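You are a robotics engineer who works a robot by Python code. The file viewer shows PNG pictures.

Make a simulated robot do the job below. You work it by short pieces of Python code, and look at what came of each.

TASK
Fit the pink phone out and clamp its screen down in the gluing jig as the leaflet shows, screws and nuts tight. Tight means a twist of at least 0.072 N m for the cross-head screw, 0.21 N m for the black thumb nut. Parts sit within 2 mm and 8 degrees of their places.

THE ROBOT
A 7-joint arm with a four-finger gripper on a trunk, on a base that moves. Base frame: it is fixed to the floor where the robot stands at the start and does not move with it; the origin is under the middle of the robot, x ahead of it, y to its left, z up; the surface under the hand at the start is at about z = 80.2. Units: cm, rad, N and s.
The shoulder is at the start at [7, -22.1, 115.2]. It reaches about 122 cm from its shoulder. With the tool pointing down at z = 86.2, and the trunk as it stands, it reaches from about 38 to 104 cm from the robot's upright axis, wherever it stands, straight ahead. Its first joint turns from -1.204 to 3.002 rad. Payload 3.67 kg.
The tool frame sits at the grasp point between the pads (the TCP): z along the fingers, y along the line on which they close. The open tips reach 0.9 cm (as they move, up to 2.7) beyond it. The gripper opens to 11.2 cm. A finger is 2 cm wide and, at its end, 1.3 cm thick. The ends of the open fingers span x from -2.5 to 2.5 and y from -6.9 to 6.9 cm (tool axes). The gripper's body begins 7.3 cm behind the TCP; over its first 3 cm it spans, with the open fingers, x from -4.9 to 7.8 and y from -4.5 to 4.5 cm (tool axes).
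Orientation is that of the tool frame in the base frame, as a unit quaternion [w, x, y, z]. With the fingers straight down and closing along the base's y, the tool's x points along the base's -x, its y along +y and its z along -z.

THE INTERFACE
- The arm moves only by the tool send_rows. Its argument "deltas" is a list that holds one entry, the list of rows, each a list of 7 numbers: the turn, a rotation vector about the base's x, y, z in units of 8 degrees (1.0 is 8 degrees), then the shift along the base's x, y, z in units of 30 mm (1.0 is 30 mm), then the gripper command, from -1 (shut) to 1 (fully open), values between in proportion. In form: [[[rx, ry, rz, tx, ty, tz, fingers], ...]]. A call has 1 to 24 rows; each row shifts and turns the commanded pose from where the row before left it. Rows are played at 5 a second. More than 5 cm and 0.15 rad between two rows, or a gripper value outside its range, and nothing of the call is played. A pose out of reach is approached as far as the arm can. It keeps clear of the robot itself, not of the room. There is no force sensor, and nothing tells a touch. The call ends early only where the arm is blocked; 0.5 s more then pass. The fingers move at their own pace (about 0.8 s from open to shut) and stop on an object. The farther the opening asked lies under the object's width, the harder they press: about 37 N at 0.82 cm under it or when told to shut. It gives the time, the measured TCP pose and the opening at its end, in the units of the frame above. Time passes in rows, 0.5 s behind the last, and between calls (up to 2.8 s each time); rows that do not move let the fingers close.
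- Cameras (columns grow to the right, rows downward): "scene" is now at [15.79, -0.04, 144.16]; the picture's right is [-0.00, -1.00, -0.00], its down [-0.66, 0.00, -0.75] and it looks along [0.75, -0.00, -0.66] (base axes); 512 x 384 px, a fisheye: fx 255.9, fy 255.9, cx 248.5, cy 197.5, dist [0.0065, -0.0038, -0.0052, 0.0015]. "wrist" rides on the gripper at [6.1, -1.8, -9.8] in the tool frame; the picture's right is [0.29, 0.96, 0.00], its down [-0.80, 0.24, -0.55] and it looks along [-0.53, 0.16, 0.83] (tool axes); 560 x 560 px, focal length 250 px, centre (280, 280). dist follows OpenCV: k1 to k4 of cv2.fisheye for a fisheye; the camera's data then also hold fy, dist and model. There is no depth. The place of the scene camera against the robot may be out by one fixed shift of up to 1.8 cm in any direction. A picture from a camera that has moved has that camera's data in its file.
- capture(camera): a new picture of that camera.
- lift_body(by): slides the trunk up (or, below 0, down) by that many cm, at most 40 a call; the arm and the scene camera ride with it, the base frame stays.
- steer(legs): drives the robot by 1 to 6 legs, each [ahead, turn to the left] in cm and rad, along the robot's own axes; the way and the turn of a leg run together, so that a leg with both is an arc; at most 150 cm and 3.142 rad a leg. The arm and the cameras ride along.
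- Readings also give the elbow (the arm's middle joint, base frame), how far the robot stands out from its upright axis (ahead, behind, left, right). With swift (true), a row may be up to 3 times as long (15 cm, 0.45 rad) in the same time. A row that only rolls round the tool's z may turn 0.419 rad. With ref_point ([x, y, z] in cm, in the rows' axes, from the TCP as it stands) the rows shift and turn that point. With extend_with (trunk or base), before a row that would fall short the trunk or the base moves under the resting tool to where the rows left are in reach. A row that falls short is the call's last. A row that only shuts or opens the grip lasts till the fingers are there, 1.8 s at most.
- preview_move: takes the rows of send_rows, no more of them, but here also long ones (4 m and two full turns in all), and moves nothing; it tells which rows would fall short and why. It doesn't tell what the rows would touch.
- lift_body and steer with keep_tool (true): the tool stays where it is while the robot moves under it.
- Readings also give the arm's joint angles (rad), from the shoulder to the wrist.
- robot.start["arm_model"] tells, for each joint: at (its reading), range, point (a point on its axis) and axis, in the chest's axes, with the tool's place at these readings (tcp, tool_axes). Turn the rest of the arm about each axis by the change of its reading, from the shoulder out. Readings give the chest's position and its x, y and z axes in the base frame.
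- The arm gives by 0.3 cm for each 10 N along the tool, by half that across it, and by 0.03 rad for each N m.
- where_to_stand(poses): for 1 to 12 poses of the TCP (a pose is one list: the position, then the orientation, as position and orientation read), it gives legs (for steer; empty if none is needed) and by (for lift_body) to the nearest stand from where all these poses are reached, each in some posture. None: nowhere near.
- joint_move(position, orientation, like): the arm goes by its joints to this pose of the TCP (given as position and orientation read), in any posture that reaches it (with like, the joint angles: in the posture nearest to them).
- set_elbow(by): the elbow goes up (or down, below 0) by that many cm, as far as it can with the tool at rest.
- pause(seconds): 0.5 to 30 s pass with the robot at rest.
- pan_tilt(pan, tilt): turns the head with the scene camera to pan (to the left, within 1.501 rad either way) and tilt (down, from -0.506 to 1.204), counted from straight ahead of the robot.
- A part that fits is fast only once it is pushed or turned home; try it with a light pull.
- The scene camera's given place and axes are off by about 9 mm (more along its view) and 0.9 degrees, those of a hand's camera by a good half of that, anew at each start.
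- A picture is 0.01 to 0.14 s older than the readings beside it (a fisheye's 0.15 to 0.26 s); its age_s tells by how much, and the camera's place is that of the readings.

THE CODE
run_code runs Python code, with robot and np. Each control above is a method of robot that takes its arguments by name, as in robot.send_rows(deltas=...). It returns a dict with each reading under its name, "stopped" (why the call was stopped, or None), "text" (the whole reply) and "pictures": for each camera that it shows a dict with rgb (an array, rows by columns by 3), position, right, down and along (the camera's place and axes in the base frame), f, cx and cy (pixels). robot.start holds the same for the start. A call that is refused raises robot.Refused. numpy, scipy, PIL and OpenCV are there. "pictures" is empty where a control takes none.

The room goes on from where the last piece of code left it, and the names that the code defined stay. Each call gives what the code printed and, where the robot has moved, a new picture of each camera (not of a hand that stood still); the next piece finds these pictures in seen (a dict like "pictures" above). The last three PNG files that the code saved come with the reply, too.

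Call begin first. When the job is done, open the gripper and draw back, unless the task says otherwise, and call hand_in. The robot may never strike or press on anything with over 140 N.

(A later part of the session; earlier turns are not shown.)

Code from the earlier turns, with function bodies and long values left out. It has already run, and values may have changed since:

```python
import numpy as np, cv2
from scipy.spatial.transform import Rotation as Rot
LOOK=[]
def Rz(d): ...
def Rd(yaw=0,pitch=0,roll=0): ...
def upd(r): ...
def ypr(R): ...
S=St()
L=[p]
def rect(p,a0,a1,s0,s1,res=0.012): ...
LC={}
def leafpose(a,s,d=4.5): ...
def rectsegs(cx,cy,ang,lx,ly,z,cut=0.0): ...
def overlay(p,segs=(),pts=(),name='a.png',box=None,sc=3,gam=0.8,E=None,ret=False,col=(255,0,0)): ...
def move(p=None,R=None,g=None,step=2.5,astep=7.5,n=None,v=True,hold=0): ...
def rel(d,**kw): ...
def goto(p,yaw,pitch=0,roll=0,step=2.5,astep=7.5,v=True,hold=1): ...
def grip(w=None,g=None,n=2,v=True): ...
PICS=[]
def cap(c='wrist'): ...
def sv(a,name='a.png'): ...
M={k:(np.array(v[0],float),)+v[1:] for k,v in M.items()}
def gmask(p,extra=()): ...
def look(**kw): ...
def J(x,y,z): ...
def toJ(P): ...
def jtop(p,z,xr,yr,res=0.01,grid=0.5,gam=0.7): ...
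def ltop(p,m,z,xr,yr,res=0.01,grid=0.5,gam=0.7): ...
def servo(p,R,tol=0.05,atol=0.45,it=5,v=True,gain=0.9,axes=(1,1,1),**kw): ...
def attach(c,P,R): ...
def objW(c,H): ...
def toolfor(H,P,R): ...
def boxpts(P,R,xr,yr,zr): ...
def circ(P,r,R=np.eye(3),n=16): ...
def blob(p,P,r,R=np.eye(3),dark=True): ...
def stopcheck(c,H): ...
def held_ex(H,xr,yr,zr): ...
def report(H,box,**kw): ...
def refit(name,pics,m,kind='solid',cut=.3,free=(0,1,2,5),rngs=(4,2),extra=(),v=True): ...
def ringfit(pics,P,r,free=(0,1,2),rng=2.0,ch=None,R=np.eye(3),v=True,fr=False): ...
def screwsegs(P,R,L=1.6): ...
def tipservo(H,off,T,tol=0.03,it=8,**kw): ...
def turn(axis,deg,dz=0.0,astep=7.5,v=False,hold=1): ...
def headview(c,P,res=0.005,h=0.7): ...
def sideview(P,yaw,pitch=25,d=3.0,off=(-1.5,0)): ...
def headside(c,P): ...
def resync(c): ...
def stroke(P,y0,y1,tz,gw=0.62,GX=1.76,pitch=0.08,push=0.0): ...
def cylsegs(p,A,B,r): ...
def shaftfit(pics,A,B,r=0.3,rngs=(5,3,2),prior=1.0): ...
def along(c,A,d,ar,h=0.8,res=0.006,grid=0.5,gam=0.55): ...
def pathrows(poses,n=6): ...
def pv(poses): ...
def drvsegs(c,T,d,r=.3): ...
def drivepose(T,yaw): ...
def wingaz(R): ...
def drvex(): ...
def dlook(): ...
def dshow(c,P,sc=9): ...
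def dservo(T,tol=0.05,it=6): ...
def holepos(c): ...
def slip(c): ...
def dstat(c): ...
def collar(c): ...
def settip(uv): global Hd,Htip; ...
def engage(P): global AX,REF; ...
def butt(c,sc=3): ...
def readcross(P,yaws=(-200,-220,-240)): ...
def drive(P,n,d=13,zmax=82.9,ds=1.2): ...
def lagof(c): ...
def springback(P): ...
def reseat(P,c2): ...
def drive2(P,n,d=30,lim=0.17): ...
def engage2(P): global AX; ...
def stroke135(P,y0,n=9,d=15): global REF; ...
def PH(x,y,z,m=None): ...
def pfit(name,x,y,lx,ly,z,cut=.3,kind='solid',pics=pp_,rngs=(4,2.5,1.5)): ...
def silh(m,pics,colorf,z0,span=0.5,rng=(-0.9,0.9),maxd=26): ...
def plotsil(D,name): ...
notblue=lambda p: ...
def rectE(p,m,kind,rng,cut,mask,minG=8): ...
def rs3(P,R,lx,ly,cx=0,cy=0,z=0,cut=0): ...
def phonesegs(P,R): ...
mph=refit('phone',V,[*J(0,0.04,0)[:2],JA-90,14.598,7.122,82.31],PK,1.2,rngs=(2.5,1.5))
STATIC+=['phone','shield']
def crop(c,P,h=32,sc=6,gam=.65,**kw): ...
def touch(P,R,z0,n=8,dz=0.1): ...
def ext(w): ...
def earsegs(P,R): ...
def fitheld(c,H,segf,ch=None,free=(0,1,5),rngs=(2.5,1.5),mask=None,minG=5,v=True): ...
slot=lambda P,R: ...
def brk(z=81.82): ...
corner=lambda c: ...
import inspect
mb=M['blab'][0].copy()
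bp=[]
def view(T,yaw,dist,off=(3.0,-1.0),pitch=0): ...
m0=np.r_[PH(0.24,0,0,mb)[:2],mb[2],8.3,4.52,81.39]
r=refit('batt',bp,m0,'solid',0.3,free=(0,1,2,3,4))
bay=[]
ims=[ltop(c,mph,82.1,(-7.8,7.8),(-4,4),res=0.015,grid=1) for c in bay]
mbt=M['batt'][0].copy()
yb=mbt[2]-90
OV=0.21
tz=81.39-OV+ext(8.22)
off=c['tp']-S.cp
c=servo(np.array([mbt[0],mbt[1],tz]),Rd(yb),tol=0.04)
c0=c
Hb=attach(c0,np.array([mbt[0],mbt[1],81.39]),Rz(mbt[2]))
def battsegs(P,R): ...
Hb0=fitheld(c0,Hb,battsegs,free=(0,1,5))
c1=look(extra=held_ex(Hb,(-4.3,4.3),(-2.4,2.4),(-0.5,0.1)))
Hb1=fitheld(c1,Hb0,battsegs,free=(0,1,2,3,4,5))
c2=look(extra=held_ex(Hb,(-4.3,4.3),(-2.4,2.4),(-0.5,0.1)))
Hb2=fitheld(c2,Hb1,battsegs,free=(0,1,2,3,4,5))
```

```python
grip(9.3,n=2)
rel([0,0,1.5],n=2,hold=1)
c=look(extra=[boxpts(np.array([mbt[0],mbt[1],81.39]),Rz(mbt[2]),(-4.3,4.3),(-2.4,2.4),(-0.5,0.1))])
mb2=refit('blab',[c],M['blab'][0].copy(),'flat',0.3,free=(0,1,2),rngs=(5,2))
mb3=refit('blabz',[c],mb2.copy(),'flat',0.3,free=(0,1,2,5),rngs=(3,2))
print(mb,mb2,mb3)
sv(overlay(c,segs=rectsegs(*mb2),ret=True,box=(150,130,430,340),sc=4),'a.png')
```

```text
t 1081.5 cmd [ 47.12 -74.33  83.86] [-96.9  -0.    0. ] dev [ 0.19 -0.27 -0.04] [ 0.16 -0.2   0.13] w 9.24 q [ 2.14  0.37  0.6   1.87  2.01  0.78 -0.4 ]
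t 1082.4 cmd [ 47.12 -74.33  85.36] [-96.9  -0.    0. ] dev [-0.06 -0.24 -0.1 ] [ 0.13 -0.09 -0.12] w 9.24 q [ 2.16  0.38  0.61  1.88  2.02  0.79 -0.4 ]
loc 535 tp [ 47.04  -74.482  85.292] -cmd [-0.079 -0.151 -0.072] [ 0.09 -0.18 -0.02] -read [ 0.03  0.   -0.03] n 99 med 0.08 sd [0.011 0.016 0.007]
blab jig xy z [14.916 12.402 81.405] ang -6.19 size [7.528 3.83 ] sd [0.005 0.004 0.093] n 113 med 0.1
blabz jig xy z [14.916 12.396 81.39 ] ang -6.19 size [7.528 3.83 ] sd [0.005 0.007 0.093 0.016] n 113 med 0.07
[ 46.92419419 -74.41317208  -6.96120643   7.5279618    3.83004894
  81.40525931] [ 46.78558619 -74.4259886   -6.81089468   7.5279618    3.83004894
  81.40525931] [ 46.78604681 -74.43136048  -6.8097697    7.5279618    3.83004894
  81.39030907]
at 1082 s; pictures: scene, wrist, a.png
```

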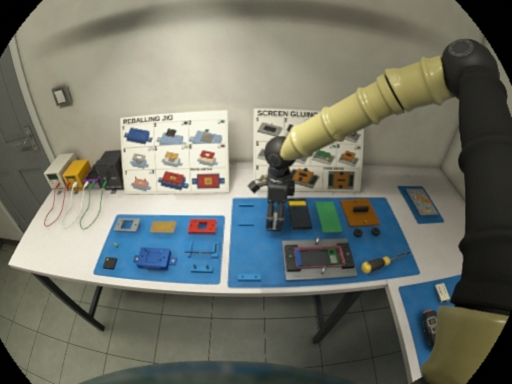

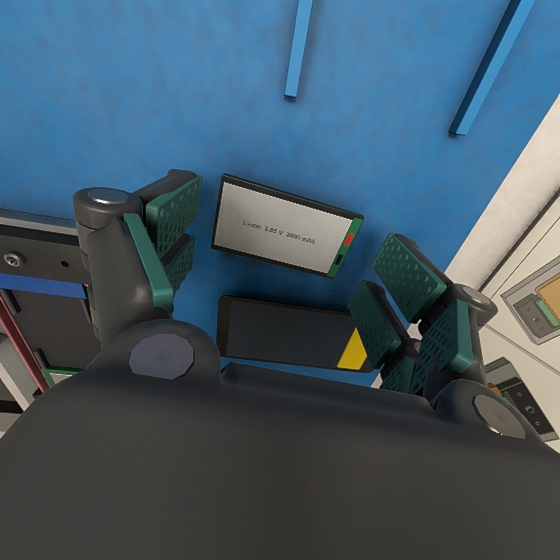

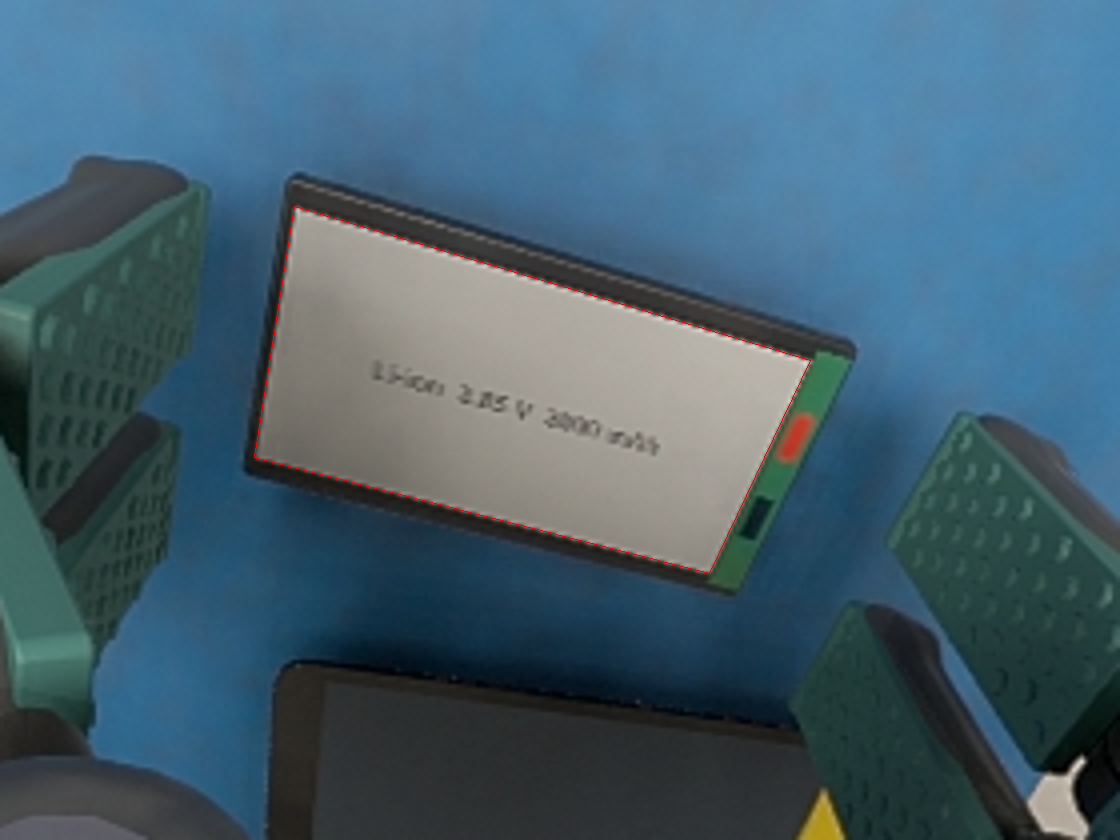

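```python
mbt[:2]=PH(0.25,0,0,mb2)[:2]; mbt[2]=mb2[2]
STATIC.append('blab')
tz=81.39-0.42+2.055
T=np.array([mbt[0],mbt[1],tz])
off=c['tp']-S.cp
move(T-off+[0,0,0.5],step=1,hold=0,v=False); move(T-off,n=1,hold=1,v=False)
c0=servo(T,Rd(mbt[2]-90),tol=0.06,it=4)
STATIC.remove('blab')
Hb=attach(c0,np.array([mbt[0],mbt[1],81.39]),Rz(mbt[2]))
Hb0=fitheld(c0,Hb,battsegs,free=(0,1,5))
grip(8.08,n=3)
bbox=((-4.3,4.3),(-2.4,2.4),(-0.5,0.1))
c1=look(extra=held_ex(Hb,*bbox))
Hb1=fitheld(c1,Hb0,battsegs,free=(0,1,2,3,4,5))
rel([0,0,0.5],n=2,hold=1)
c2=look(extra=held_ex(Hb,*bbox))
Hb2=fitheld(c2,Hb1,battsegs,free=(0,1,2,3,4,5))
print(Hb0[0],Hb1[0],Hb2[0],ext(S.w))
sv(np.hstack([overlay(cc,segs=battsegs(*objW(cc,HH)),box=(170,150,420,330),sc=3,ret=True) for cc,HH in ((c1,Hb1),(c2,Hb2))]),'a.png')
```

```text
servo 0 err [-0.098  0.1    0.012] [-0.18  0.17  0.11] true-cmd [ 0.02 -0.25 -0.08]
 servo 1 err [-0.004 -0.077 -0.013] [-0.09  0.17  0.12] true-cmd [ 0.01 -0.16 -0.07]
 servo 2 err [-0.03  -0.013 -0.066] [-0.11  0.19  0.14] true-cmd [ 0.04 -0.16 -0.  ]
 servo 3 err [ 0.025 -0.011  0.067] [-0.17  0.22  0.08] true-cmd [ 0.02 -0.15 -0.08]
 servo 4 err [-0.044 -0.004 -0.002] [-0.09  0.14  0.13] true-cmd [ 0.06 -0.15 -0.07]
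held shift [-0.003  0.001  0.   ] [ 0.  0. -0.] 191 0.09
t 1089.1 cmd [ 47.02 -74.31  83.1 ] [-96.9  -0.    0. ] dev [-0.07 -0.33  0.04] [ 0.16 -0.2   0.02] w 8.41 q [ 2.13  0.36  0.59  1.88  2.    0.76 -0.39]
loc 541 tp [ 46.959 -74.444  83.04 ] -cmd [-0.057 -0.139 -0.057] [ 0.16 -0.2   0.04] -read [ 0.02  0.07 -0.05] n 61 med 0.09 sd [0.019 0.02  0.017]
held shift [0.062 0.02  0.014] [ 0.01  0.2  -0.02] 191 0.08
t 1090.1 cmd [ 47.02 -74.31  83.6 ] [-96.9  -0.    0. ] dev [ 0.07 -0.2  -0.03] [ 0.16 -0.2   0.02] w 8.41 q [ 2.13  0.36  0.59  1.88  2.01  0.77 -0.4 ]
loc 542 tp [ 47.047 -74.429  83.516] -cmd [ 0.031 -0.124 -0.08 ] [ 0.18 -0.21  0.11] -read [-0.02 -0.02 -0.  ] n 64 med 0.06 sd [0.019 0.02  0.018]
held shift [0. 0. 0.] [ 0.01 -0.    0.  ] 191 0.08
[-0.01203973 -0.05026243  1.63678485] [0.00861292 0.0117361  1.62294775] [0.00880699 0.01189819 1.62268819] 2.0211
at 1090 s; pictures: scene, wrist, a.png
```

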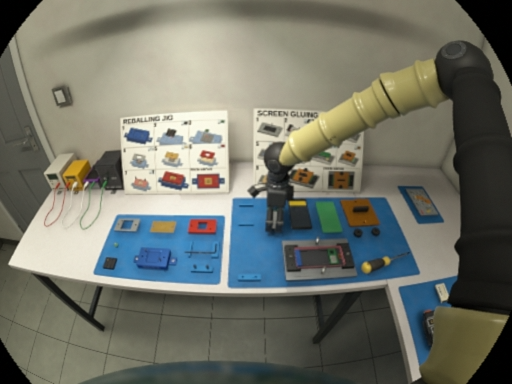

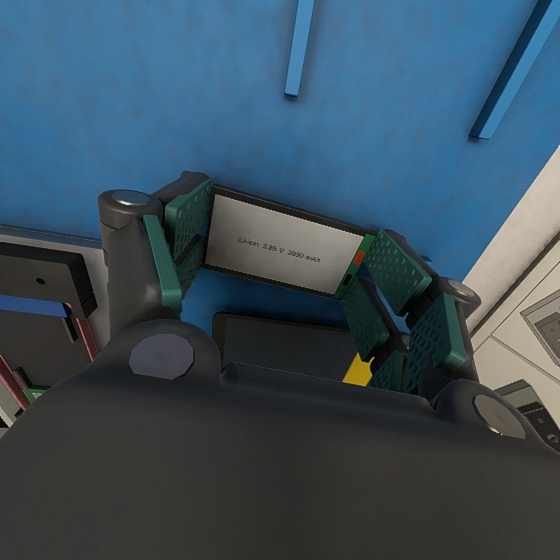

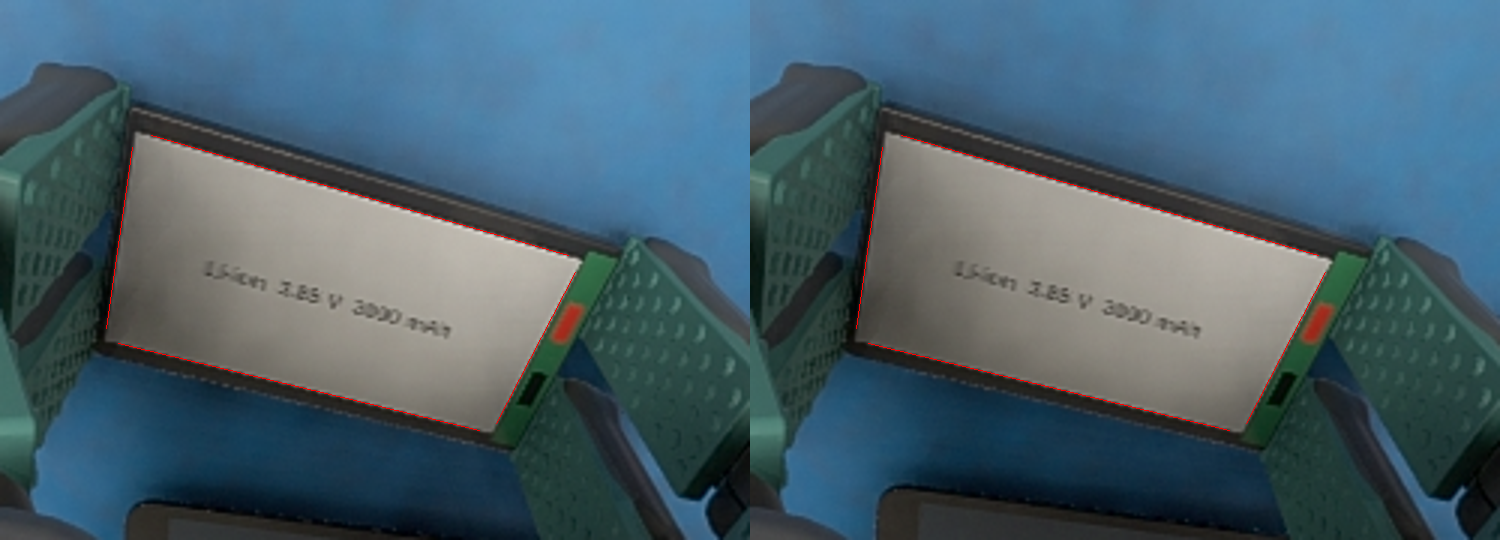

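```python
Hb=Hb2
rel([0,0,6.5],step=1.5,v=False)
Rb=Rz(mph[2]); 
def tgt(z): return toolfor(Hb,PH(-1.38,0,z,mph),Rb)
p,R=tgt(88.5); print(p,ypr(R))
goto([p[0],p[1],90.1],-180.6,v=False,step=2,astep=6,hold=0)
p,R=tgt(83.6); move(p,R,step=1.2,hold=1)
c=report(Hb,bbox)
Hb3=fitheld(c,Hb,battsegs,free=(0,1,2,3,4,5))
c=servo(p,R,tol=0.06,atol=0.35,extra=held_ex(Hb,*bbox))
sv(overlay(c,segs=np.concatenate([battsegs(*objW(c,Hb)),rectsegs(*mph)]),ret=True,sc=2),'a.png')
```

```text
[ 31.73919542 -85.21957817  90.12257602] [ 1.79264298e+02 -9.37394374e-02  3.30394543e-01]
t 1096.3 cmd [ 31.74 -85.22  85.22] [ 1.793e+02 -1.000e-01  3.000e-01] dev [ 0.05 -0.22 -0.09] [-0.24  0.03 -0.48] w 8.41 q [2.45 0.2  0.14 2.27 2.2  0.32 0.92]
obj [ 0.134  1.29  83.481] ang [-9.045e+01 -2.700e-01 -6.000e-02] true-cmd [ 0.14 -0.13 -0.12] w 8.41
held shift [ 0.004 -0.001 -0.005] [ 0.06  0.13 -0.04] 191 0.09
 servo 0 err [-0.138  0.117  0.135] [ 0.25 -0.09  0.44] true-cmd [ 0.14 -0.12 -0.13]
 servo 1 err [ 0.058  0.03  -0.049] [ 0.3  -0.06 -0.08] true-cmd [ 0.07 -0.14 -0.07]
at 1097 s; pictures: scene, wrist, a.png
```

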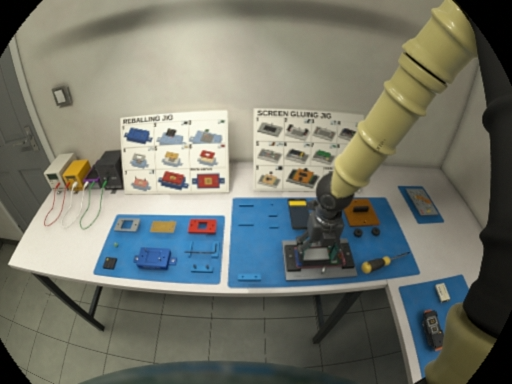

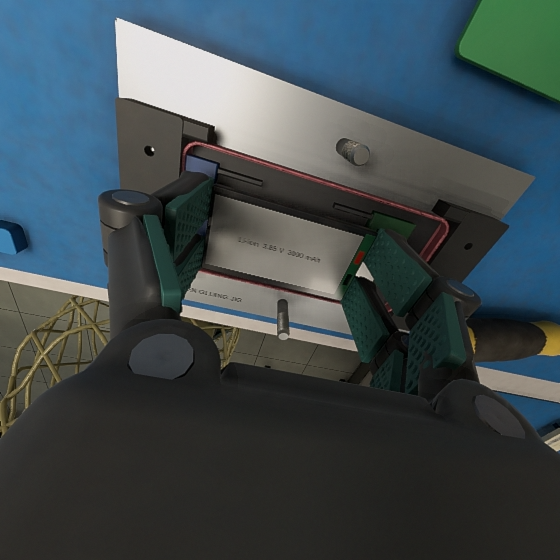

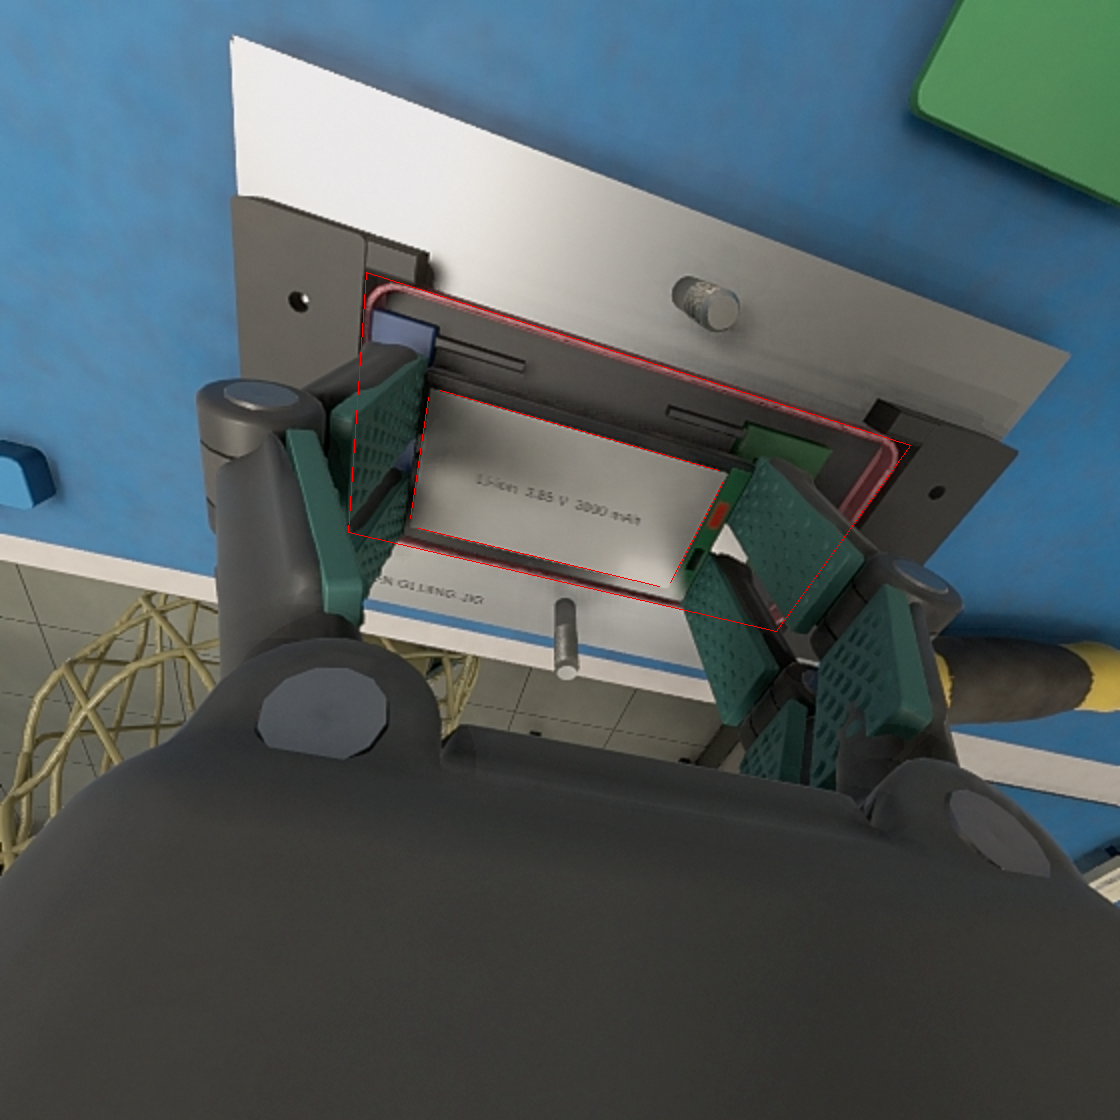

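```python
Hb=Hb3
def bstat(H=None,**kw):
    H=Hb if H is None else H
    c=look(v=False,extra=held_ex(H,*bbox)); P,R=objW(c,H)
    l=Rz(-mph[2])@(P-np.array([mph[0],mph[1],0]))
    print('batt local',l.round(3),'ang',Rot.from_matrix(Rz(-mph[2])@R).as_euler('ZYX',degrees=True).round(2),'true-cmd',(c['tp']-S.cp).round(2),'w',S.w)
    return c,l
off=c['tp']-S.cp
p,R=tgt(82.62)
move(p-off+[0,0,0.4],step=0.6,hold=0,v=False); move(p-off,n=1,hold=1,v=False)
c,l=bstat()
c=servo(p,R,tol=0.035,atol=0.35,it=7,extra=held_ex(Hb,*bbox))
c,l=bstat()
Hb3=fitheld(c,Hb,battsegs,free=(0,1,2,3,4,5))
sv(overlay(c,segs=np.concatenate([battsegs(*objW(c,Hb))]),ret=True,box=(150,130,450,340),sc=4),'a.png')
```

```text
batt local [-1.4550e+00  9.0000e-03  8.2597e+01] ang [ 0.03 -0.13 -0.12] true-cmd [ 0.08 -0.06 -0.09] w 8.41
 servo 0 err [-0.013 -0.079  0.023] [ 0.13 -0.12 -0.03] true-cmd [ 0.08 -0.06 -0.1 ]
 servo 1 err [-0.066  0.083  0.005] [ 0.11 -0.12 -0.03] true-cmd [ 0.14 -0.15 -0.1 ]
 servo 2 err [ 0.024 -0.078 -0.042] [ 0.15 -0.1  -0.03] true-cmd [ 0.11 -0.06 -0.05]
 servo 3 err [0.095 0.054 0.009] [ 0.14 -0.12 -0.02] true-cmd [ 0.02 -0.12 -0.07]
 servo 4 err [-0.057  0.032 -0.018] [ 0.14 -0.03 -0.04] true-cmd [ 0.09 -0.15 -0.05]
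 servo 5 err [-0.     0.006  0.024] [ 0.12 -0.16 -0.06] true-cmd [ 0.08 -0.15 -0.07]
batt local [-1.3710e+00 -4.0000e-03  8.2596e+01] ang [ 0.06 -0.12 -0.16] true-cmd [ 0.08 -0.15 -0.07] w 8.41
held shift [-0.001  0.     0.001] [0.01 0.   0.  ] 191 0.09
at 1104 s; pictures: scene, wrist, a.png
```

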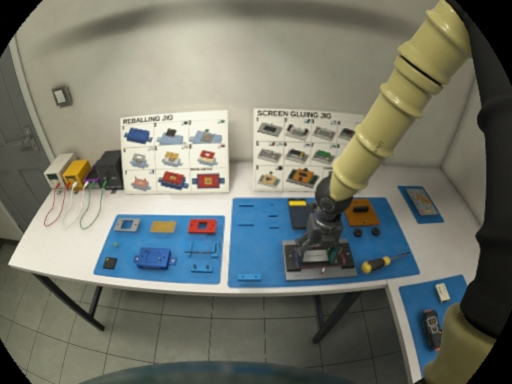

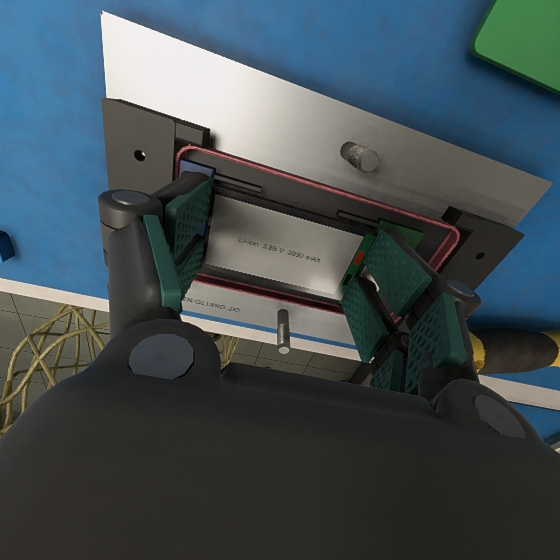

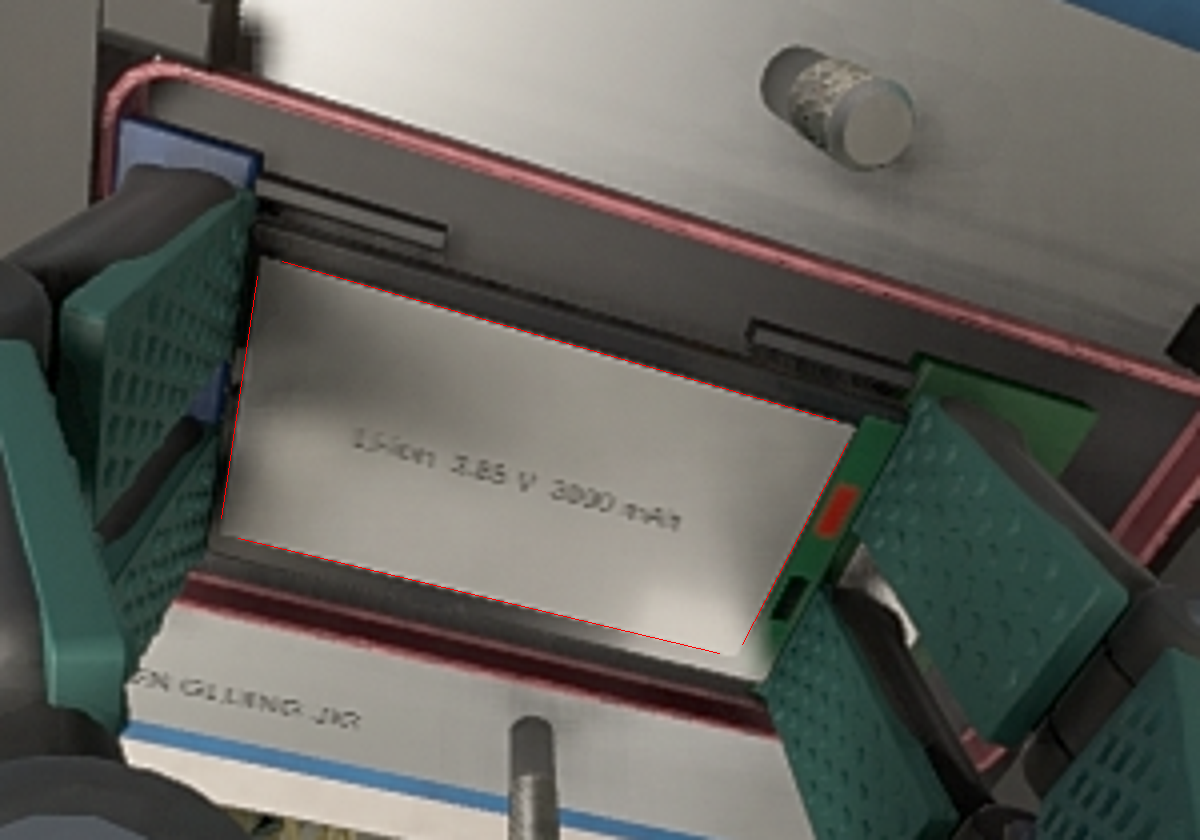

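```python
grip(8.8,n=2)
c=look(extra=held_ex(Hb,*bbox))
Hs=attach(c,PH(-1.38,0,82.05,mph),Rb)
Hs=fitheld(c,Hs,battsegs,free=(0,1,2,3,4,5),rngs=(4,2.5,1.5))
_=bstat(Hs)
a=overlay(c,segs=np.concatenate([battsegs(*objW(c,Hs))]),ret=True,box=(150,130,450,340),sc=4)
sv(a,'a.png')
```

```text
t 1104.4 cmd [ 31.66 -85.06  84.3 ] [ 1.796e+02 -2.000e-01  1.000e-01] dev [ 0.15 -0.25 -0.09] [ 0.19  0.26 -0.26] w 8.78 q [2.44 0.2  0.14 2.27 2.18 0.3  0.93]
loc 554 tp [ 31.759 -85.243  84.213] -cmd [ 0.1   -0.179 -0.084] [ 0.12  0.21 -0.27] -read [-0.02  0.05 -0.02] n 341 med 0.19 sd [0.002 0.006 0.005]
held shift [0.034 0.012 0.057] [ 0.11  0.14 -0.04] 186 0.08
batt local [-1.3460e+00  1.2000e-02  8.2107e+01] ang [-0.04  0.14  0.11] true-cmd [ 0.1  -0.18 -0.08] w 8.78
at 1104 s; pictures: scene, wrist, a.png
```

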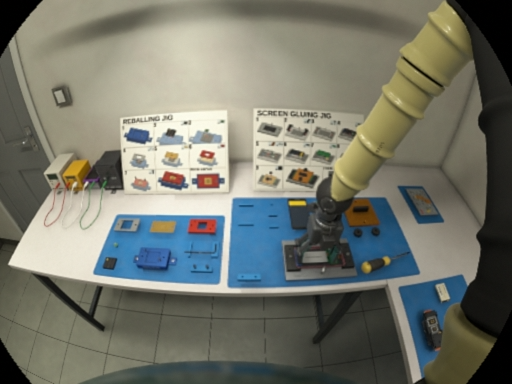

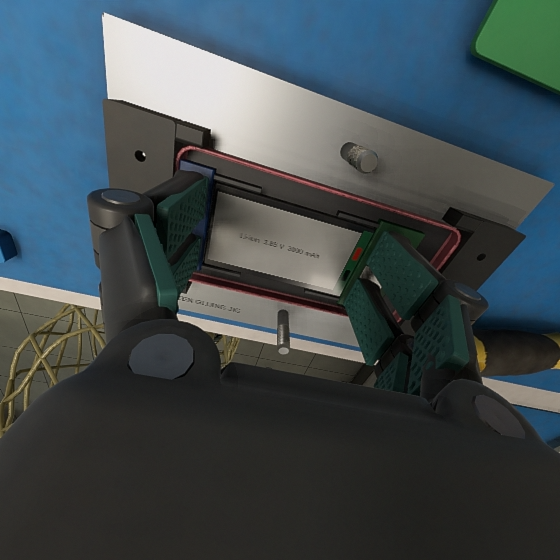

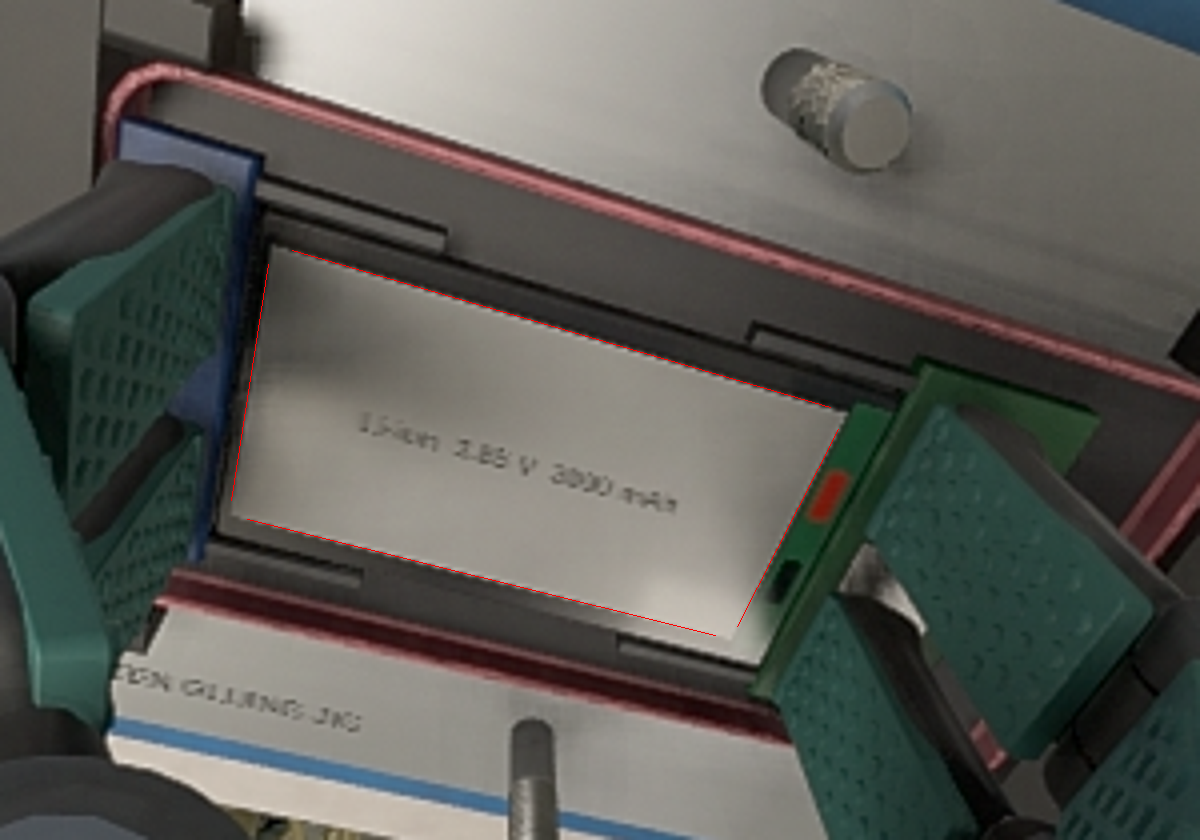

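```python
rel([0,0,1.8],n=2,v=False)
grip(3.5,n=2,v=False)
off=c['tp']-S.cp
Pp=PH(-1.38,0,0,mph)-off
c=touch(Pp,S.cR,85.1,n=9)
grip(11.2,n=2,v=False)
pp=[view(PH(-1.4,0,82,mph),-180.6,5.0)]
upd(robot.set_elbow(by=-10)); print(S.q)
pp.append(view(PH(-1.4,0,82,mph),-135,5.0))
pp.append(view(PH(-1.4,0,82,mph),-90,5.0))
m0=np.r_[PH(-1.35-0.25,0,0,mph)[:2],mph[2],7.528,3.83,82.12]
mbl=refit('blab',pp,m0,'flat',0.3,free=(0,1,2,5))
print(Rz(-mph[2])@(PH(0.25,0,0,mbl)-np.r_[mph[:2],0]),mbl)
sv(np.vstack([ltop(c,mph,82.1,(-7.8,7.8),(-4,4),res=0.015,grid=1) for c in pp[:2]]),'a.png')
```

```text
[(np.float64(85.017), np.float64(-0.08)), (np.float64(84.913), np.float64(-0.09)), (np.float64(84.9), np.float64(-0.0)), (np.float64(84.893), np.float64(0.09)), (np.float64(84.868), np.float64(0.17))] [ 1.7937e+02 -6.0000e-02  4.1000e-01]
loc 561 tp [ 28.796 -86.339  86.922] -cmd [ 0.056 -0.149 -0.078] [-0.44 -0.03  0.02] -read [ 0.01 -0.04 -0.08] n 660 med 0.41 sd [0.003 0.006 0.004]
[2.409 0.616 0.375 2.347 1.737 0.716 1.253]
loc 562 tp [ 30.326 -88.186  86.906] -cmd [-0.011 -0.136 -0.094] [ 0.13 -0.38 -0.09] -read [-0.02 -0.01 -0.05] n 726 med 0.32 sd [0.003 0.004 0.004]
loc 563 tp [ 32.814 -88.429  86.936] -cmd [ 0.063 -0.208 -0.064] [ 0.12 -0.25 -0.25] -read [0.   0.05 0.  ] n 584 med 0.26 sd [0.004 0.006 0.005]
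blab jig xy z [1.000e-03 1.642e+00 8.214e+01] ang -90.04 size [7.528 3.83 ] sd [0.002 0.002 0.046 0.008] n 387 med 0.14
[-1.34743815  0.00187328  0.        ] [ 31.75477973 -85.02357573 -90.66009497   7.528        3.83
  82.13985802]
at 1118 s; pictures: scene, wrist, a.png
```

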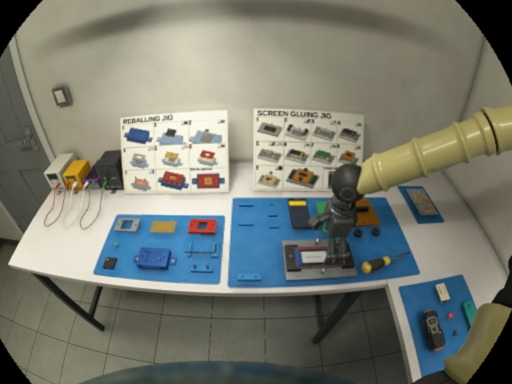

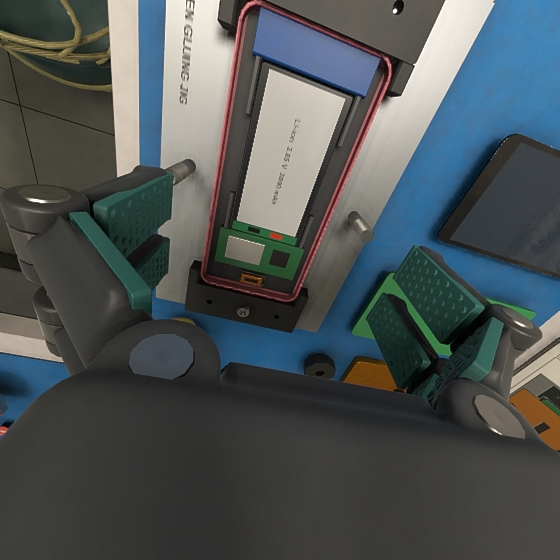

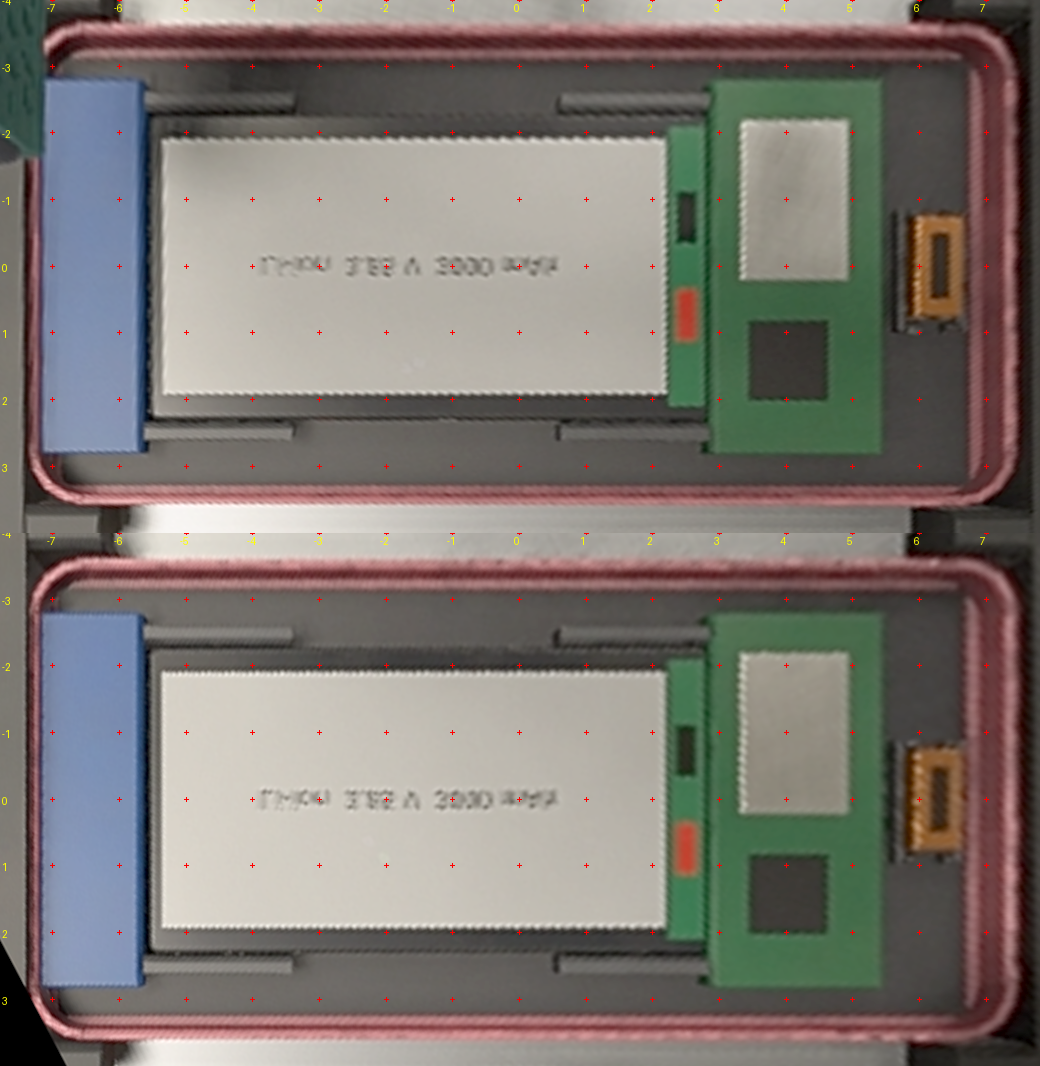

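```python
print(type(PICS[0]), PICS[0].keys())
for i,p in enumerate(PICS[:40]):
    al=np.array(p.get('along',[0,0,0]))
    print(i,np.round(al,2),np.round(p.get('position'),1))
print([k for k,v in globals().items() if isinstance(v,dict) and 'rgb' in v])
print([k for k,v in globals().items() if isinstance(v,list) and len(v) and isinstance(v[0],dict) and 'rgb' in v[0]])
import glob; print(glob.glob('*.png'))
```

```text
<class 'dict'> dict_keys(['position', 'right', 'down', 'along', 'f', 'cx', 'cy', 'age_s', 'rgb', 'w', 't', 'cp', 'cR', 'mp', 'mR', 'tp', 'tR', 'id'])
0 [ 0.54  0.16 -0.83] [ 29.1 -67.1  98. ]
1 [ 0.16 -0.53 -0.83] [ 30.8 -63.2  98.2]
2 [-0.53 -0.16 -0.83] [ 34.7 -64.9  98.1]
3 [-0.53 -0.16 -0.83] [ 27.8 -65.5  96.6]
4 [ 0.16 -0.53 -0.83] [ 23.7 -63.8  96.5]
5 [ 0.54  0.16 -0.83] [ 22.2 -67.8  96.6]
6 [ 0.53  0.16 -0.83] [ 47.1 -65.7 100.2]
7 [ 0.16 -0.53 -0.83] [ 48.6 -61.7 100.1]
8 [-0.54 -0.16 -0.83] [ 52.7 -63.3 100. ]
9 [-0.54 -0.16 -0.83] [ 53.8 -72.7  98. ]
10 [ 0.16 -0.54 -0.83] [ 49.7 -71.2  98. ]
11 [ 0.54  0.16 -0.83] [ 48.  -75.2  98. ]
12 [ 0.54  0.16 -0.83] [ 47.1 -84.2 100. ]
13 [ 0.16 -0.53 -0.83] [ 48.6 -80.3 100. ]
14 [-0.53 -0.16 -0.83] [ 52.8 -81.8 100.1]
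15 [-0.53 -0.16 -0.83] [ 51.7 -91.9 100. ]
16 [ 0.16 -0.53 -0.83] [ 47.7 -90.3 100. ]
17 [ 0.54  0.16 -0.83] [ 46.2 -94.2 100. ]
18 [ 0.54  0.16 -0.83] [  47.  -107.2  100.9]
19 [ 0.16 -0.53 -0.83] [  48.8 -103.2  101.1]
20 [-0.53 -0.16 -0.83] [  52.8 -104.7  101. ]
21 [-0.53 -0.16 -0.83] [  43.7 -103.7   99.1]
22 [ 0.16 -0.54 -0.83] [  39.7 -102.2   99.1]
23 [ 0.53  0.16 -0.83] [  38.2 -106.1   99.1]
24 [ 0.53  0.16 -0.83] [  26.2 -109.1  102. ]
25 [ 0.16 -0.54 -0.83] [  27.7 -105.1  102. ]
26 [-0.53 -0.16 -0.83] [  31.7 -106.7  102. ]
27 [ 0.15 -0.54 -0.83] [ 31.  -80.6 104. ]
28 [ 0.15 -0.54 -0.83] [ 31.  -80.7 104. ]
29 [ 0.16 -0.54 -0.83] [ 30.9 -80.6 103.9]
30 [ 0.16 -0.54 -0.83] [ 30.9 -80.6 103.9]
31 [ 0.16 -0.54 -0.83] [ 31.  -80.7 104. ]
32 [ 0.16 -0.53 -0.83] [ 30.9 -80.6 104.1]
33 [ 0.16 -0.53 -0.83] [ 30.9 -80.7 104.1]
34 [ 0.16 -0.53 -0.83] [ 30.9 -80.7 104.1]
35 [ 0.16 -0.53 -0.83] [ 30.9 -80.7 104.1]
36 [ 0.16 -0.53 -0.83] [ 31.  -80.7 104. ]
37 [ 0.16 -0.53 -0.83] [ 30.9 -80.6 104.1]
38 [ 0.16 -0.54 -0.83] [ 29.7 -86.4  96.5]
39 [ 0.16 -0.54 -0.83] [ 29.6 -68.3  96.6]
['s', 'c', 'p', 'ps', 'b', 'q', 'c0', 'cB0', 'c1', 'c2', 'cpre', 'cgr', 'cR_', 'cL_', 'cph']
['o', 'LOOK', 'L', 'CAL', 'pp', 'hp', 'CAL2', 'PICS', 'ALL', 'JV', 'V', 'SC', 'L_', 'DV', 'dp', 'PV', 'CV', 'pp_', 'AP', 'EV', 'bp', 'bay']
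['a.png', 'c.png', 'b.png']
at 1118 s; pictures: none, as the robot has not moved
```

```python
for nm in ['LOOK','L']:
    for i,p in enumerate(globals()[nm]): print(nm,i,np.round(p['along'],2),np.round(p['position'],1))
ims=[np.array(p['rgb']) for p in L][:6]
from PIL import Image
while len(ims)%3: ims.append(np.zeros_like(ims[0]))
sv(np.vstack([np.hstack(ims[i:i+3]) for i in range(0,len(ims),3)]),'a.png')
ims=[np.array(p['rgb']) for p in LOOK][:6]
while len(ims)%3: ims.append(np.zeros_like(ims[0]))
sv(np.vstack([np.hstack(ims[i:i+3]) for i in range(0,len(ims),3)]),'b.png')
```

```text
LOOK 0 [ 0.37 -0.26 -0.89] [ 11.4  -4.4 140.6]
LOOK 1 [ 0.12 -0.69 -0.72] [  6.8 -10.1 143.3]
LOOK 2 [ 0.38  0.26 -0.89] [ 11.4   4.3 140.6]
LOOK 3 [ 0.77 -0.42 -0.48] [ 15.4  -5.7 146.6]
L 0 [0.99 0.16 0.04] [ 36.3 -88.6 105.7]
at 1118 s; pictures: a.png, b.png
```

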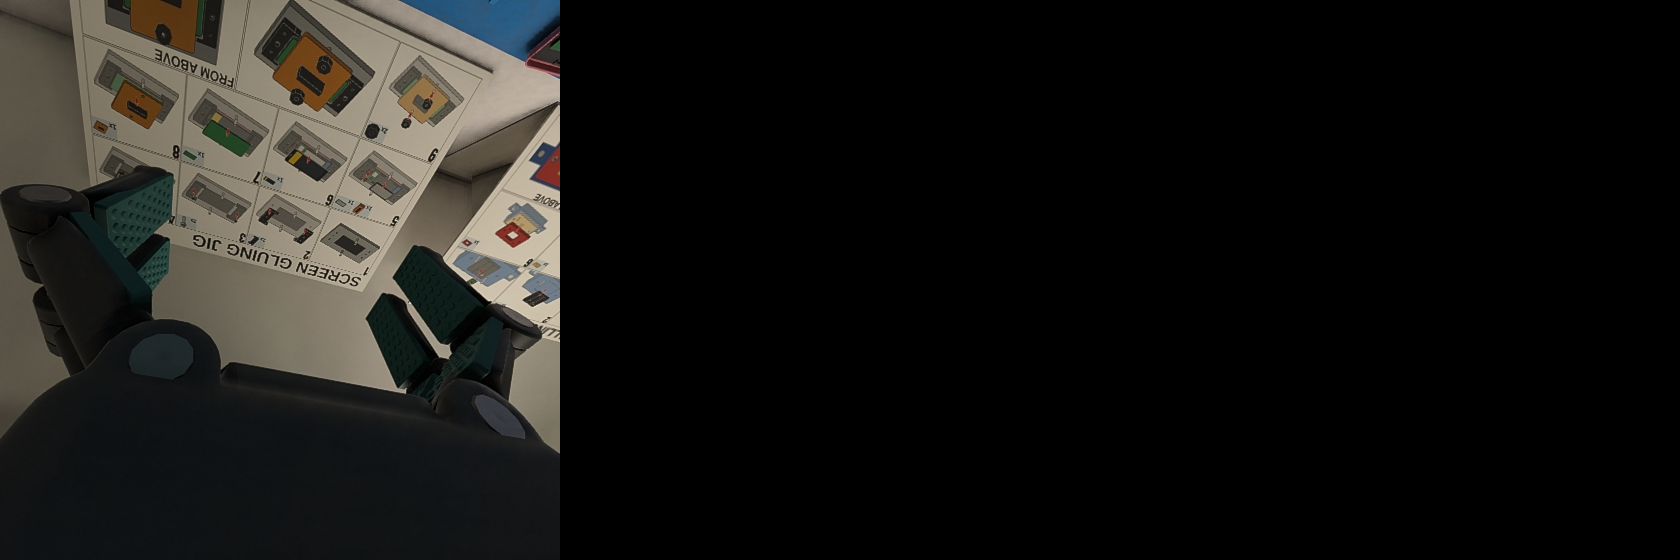

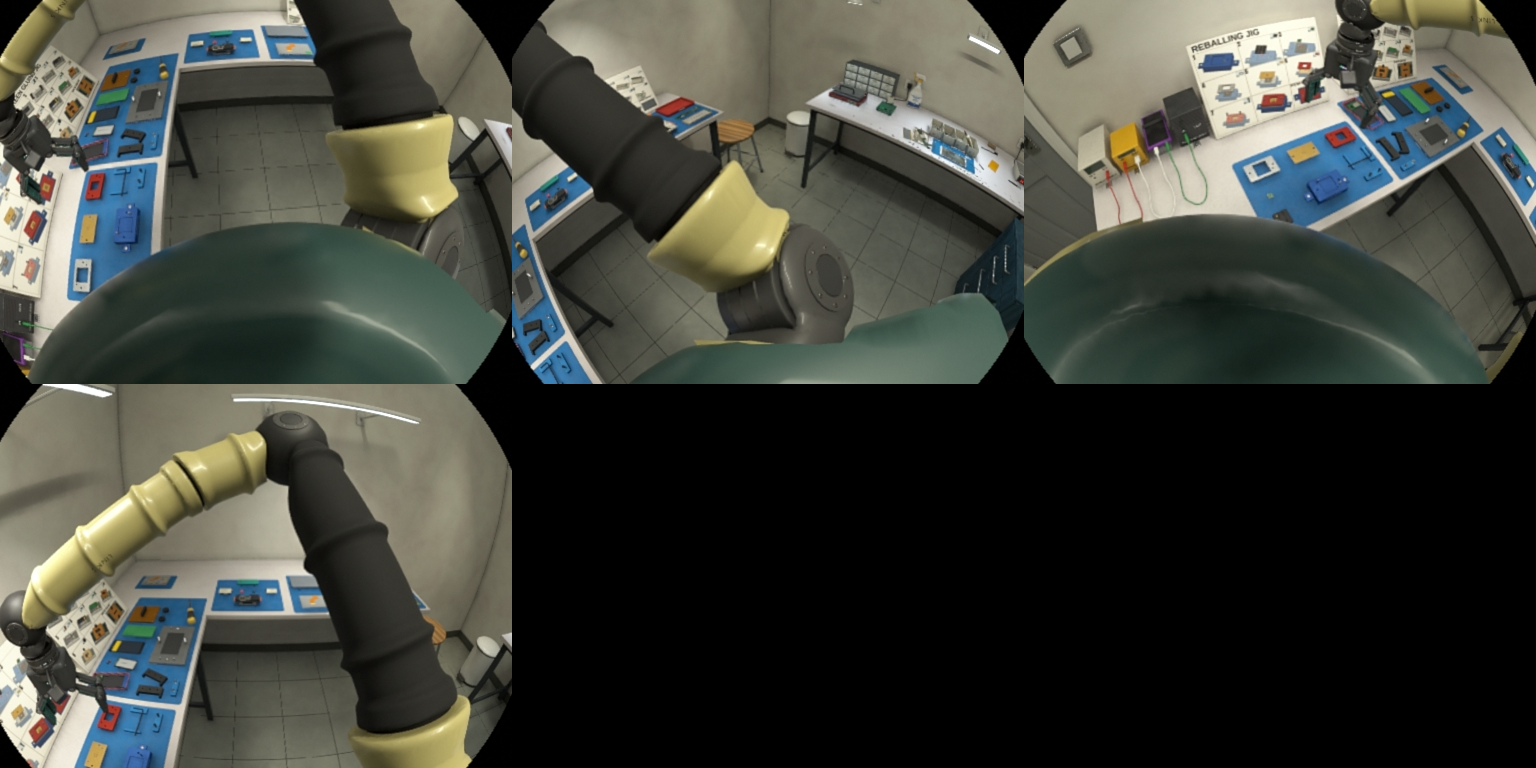

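```python
found={}
def walk(v,name,d=0):
    if isinstance(v,dict):
        if 'rgb' in v:
            if v['rgb'].shape[0]==560 and v['along'][2]>-0.5 and v['along'][0]>0.5: found[id(v)]=(name,v)
            return
        if d<2:
            for k,x in v.items(): walk(x,f'{name}[{k!r}]',d+1)
    elif isinstance(v,(list,tuple)) and d<2:
        for k,x in enumerate(v): walk(x,f'{name}[{k}]',d+1)
for k,v in list(globals().items()):
    if not k.startswith('_') and k!='found': walk(v,k)
for n,v in found.values(): print(n,np.round(v['position'],1),np.round(v['along'],2))
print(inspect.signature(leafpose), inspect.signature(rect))
```

```text
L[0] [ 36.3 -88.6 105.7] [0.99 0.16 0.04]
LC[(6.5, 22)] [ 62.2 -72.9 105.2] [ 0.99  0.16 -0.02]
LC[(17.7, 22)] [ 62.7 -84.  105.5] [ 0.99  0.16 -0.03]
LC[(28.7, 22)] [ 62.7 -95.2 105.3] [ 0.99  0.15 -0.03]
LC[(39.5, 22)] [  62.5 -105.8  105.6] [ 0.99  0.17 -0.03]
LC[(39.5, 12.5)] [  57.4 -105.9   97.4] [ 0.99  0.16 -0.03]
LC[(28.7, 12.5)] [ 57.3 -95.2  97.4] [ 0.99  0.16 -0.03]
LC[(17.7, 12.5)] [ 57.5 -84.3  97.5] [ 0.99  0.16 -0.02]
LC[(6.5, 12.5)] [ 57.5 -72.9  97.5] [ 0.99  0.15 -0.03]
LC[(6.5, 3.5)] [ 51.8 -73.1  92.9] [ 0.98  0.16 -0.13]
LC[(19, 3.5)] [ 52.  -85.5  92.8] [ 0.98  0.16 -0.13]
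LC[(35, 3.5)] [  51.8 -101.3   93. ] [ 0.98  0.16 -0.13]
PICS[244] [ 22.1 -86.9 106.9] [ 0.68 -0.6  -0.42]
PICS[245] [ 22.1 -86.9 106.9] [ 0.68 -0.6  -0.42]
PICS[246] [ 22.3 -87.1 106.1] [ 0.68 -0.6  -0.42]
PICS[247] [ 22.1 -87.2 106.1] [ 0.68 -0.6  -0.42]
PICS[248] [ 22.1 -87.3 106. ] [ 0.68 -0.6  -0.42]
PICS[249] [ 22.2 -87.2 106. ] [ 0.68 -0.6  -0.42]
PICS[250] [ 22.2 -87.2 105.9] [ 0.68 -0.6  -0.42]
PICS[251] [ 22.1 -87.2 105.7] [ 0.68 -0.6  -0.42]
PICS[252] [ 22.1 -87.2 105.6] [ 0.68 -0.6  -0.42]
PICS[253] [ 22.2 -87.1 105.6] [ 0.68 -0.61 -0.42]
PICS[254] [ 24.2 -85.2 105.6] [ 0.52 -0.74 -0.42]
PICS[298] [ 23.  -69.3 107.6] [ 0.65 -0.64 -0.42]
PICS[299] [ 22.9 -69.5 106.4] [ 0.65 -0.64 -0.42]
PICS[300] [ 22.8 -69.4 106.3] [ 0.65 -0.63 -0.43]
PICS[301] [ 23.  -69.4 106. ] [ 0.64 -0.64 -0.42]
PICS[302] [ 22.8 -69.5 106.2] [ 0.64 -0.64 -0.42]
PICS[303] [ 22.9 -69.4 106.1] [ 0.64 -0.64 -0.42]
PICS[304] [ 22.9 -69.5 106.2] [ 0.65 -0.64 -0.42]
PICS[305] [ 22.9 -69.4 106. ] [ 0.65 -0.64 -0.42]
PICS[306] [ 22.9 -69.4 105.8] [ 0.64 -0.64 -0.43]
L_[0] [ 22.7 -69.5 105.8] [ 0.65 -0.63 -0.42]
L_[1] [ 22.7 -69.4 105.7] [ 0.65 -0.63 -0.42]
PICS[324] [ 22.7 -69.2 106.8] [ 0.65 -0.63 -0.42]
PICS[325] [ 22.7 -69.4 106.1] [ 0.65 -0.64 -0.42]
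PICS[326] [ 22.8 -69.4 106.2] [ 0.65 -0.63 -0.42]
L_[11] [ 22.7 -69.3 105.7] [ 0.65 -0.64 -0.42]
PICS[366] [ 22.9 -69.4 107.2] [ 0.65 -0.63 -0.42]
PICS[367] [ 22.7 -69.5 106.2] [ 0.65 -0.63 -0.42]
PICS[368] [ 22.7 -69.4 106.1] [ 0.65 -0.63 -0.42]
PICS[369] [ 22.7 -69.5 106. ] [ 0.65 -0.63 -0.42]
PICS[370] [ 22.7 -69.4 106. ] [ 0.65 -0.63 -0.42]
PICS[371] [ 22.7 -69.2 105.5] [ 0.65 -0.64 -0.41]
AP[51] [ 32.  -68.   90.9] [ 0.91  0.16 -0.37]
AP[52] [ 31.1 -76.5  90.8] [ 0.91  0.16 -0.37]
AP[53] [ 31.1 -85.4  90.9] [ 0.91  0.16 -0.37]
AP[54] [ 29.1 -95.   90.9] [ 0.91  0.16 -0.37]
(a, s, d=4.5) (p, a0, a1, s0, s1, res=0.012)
at 1118 s; pictures: none, as the robot has not moved
```

```python
def lf(k,da=5.8,ds=4.8,res=0.018): 
    r=rect(LC[k],k[0]-da,k[0]+da,k[1]-ds,k[1]+ds,res); return np.array(r)
a=[lf(k) for k in [(6.5,12.5),(17.7,12.5),(28.7,12.5),(39.5,12.5)]]
sv(np.vstack([np.hstack(a[:2]),np.hstack(a[2:])]),'a.png')
b=[lf(k,da=7.5) for k in [(6.5,3.5),(19,3.5),(35,3.5)]]
sv(np.vstack([np.hstack(b[:2]),np.hstack([b[2],b[2]*0])]),'b.png')
```

```text
at 1118 s; pictures: a.png, b.png
```

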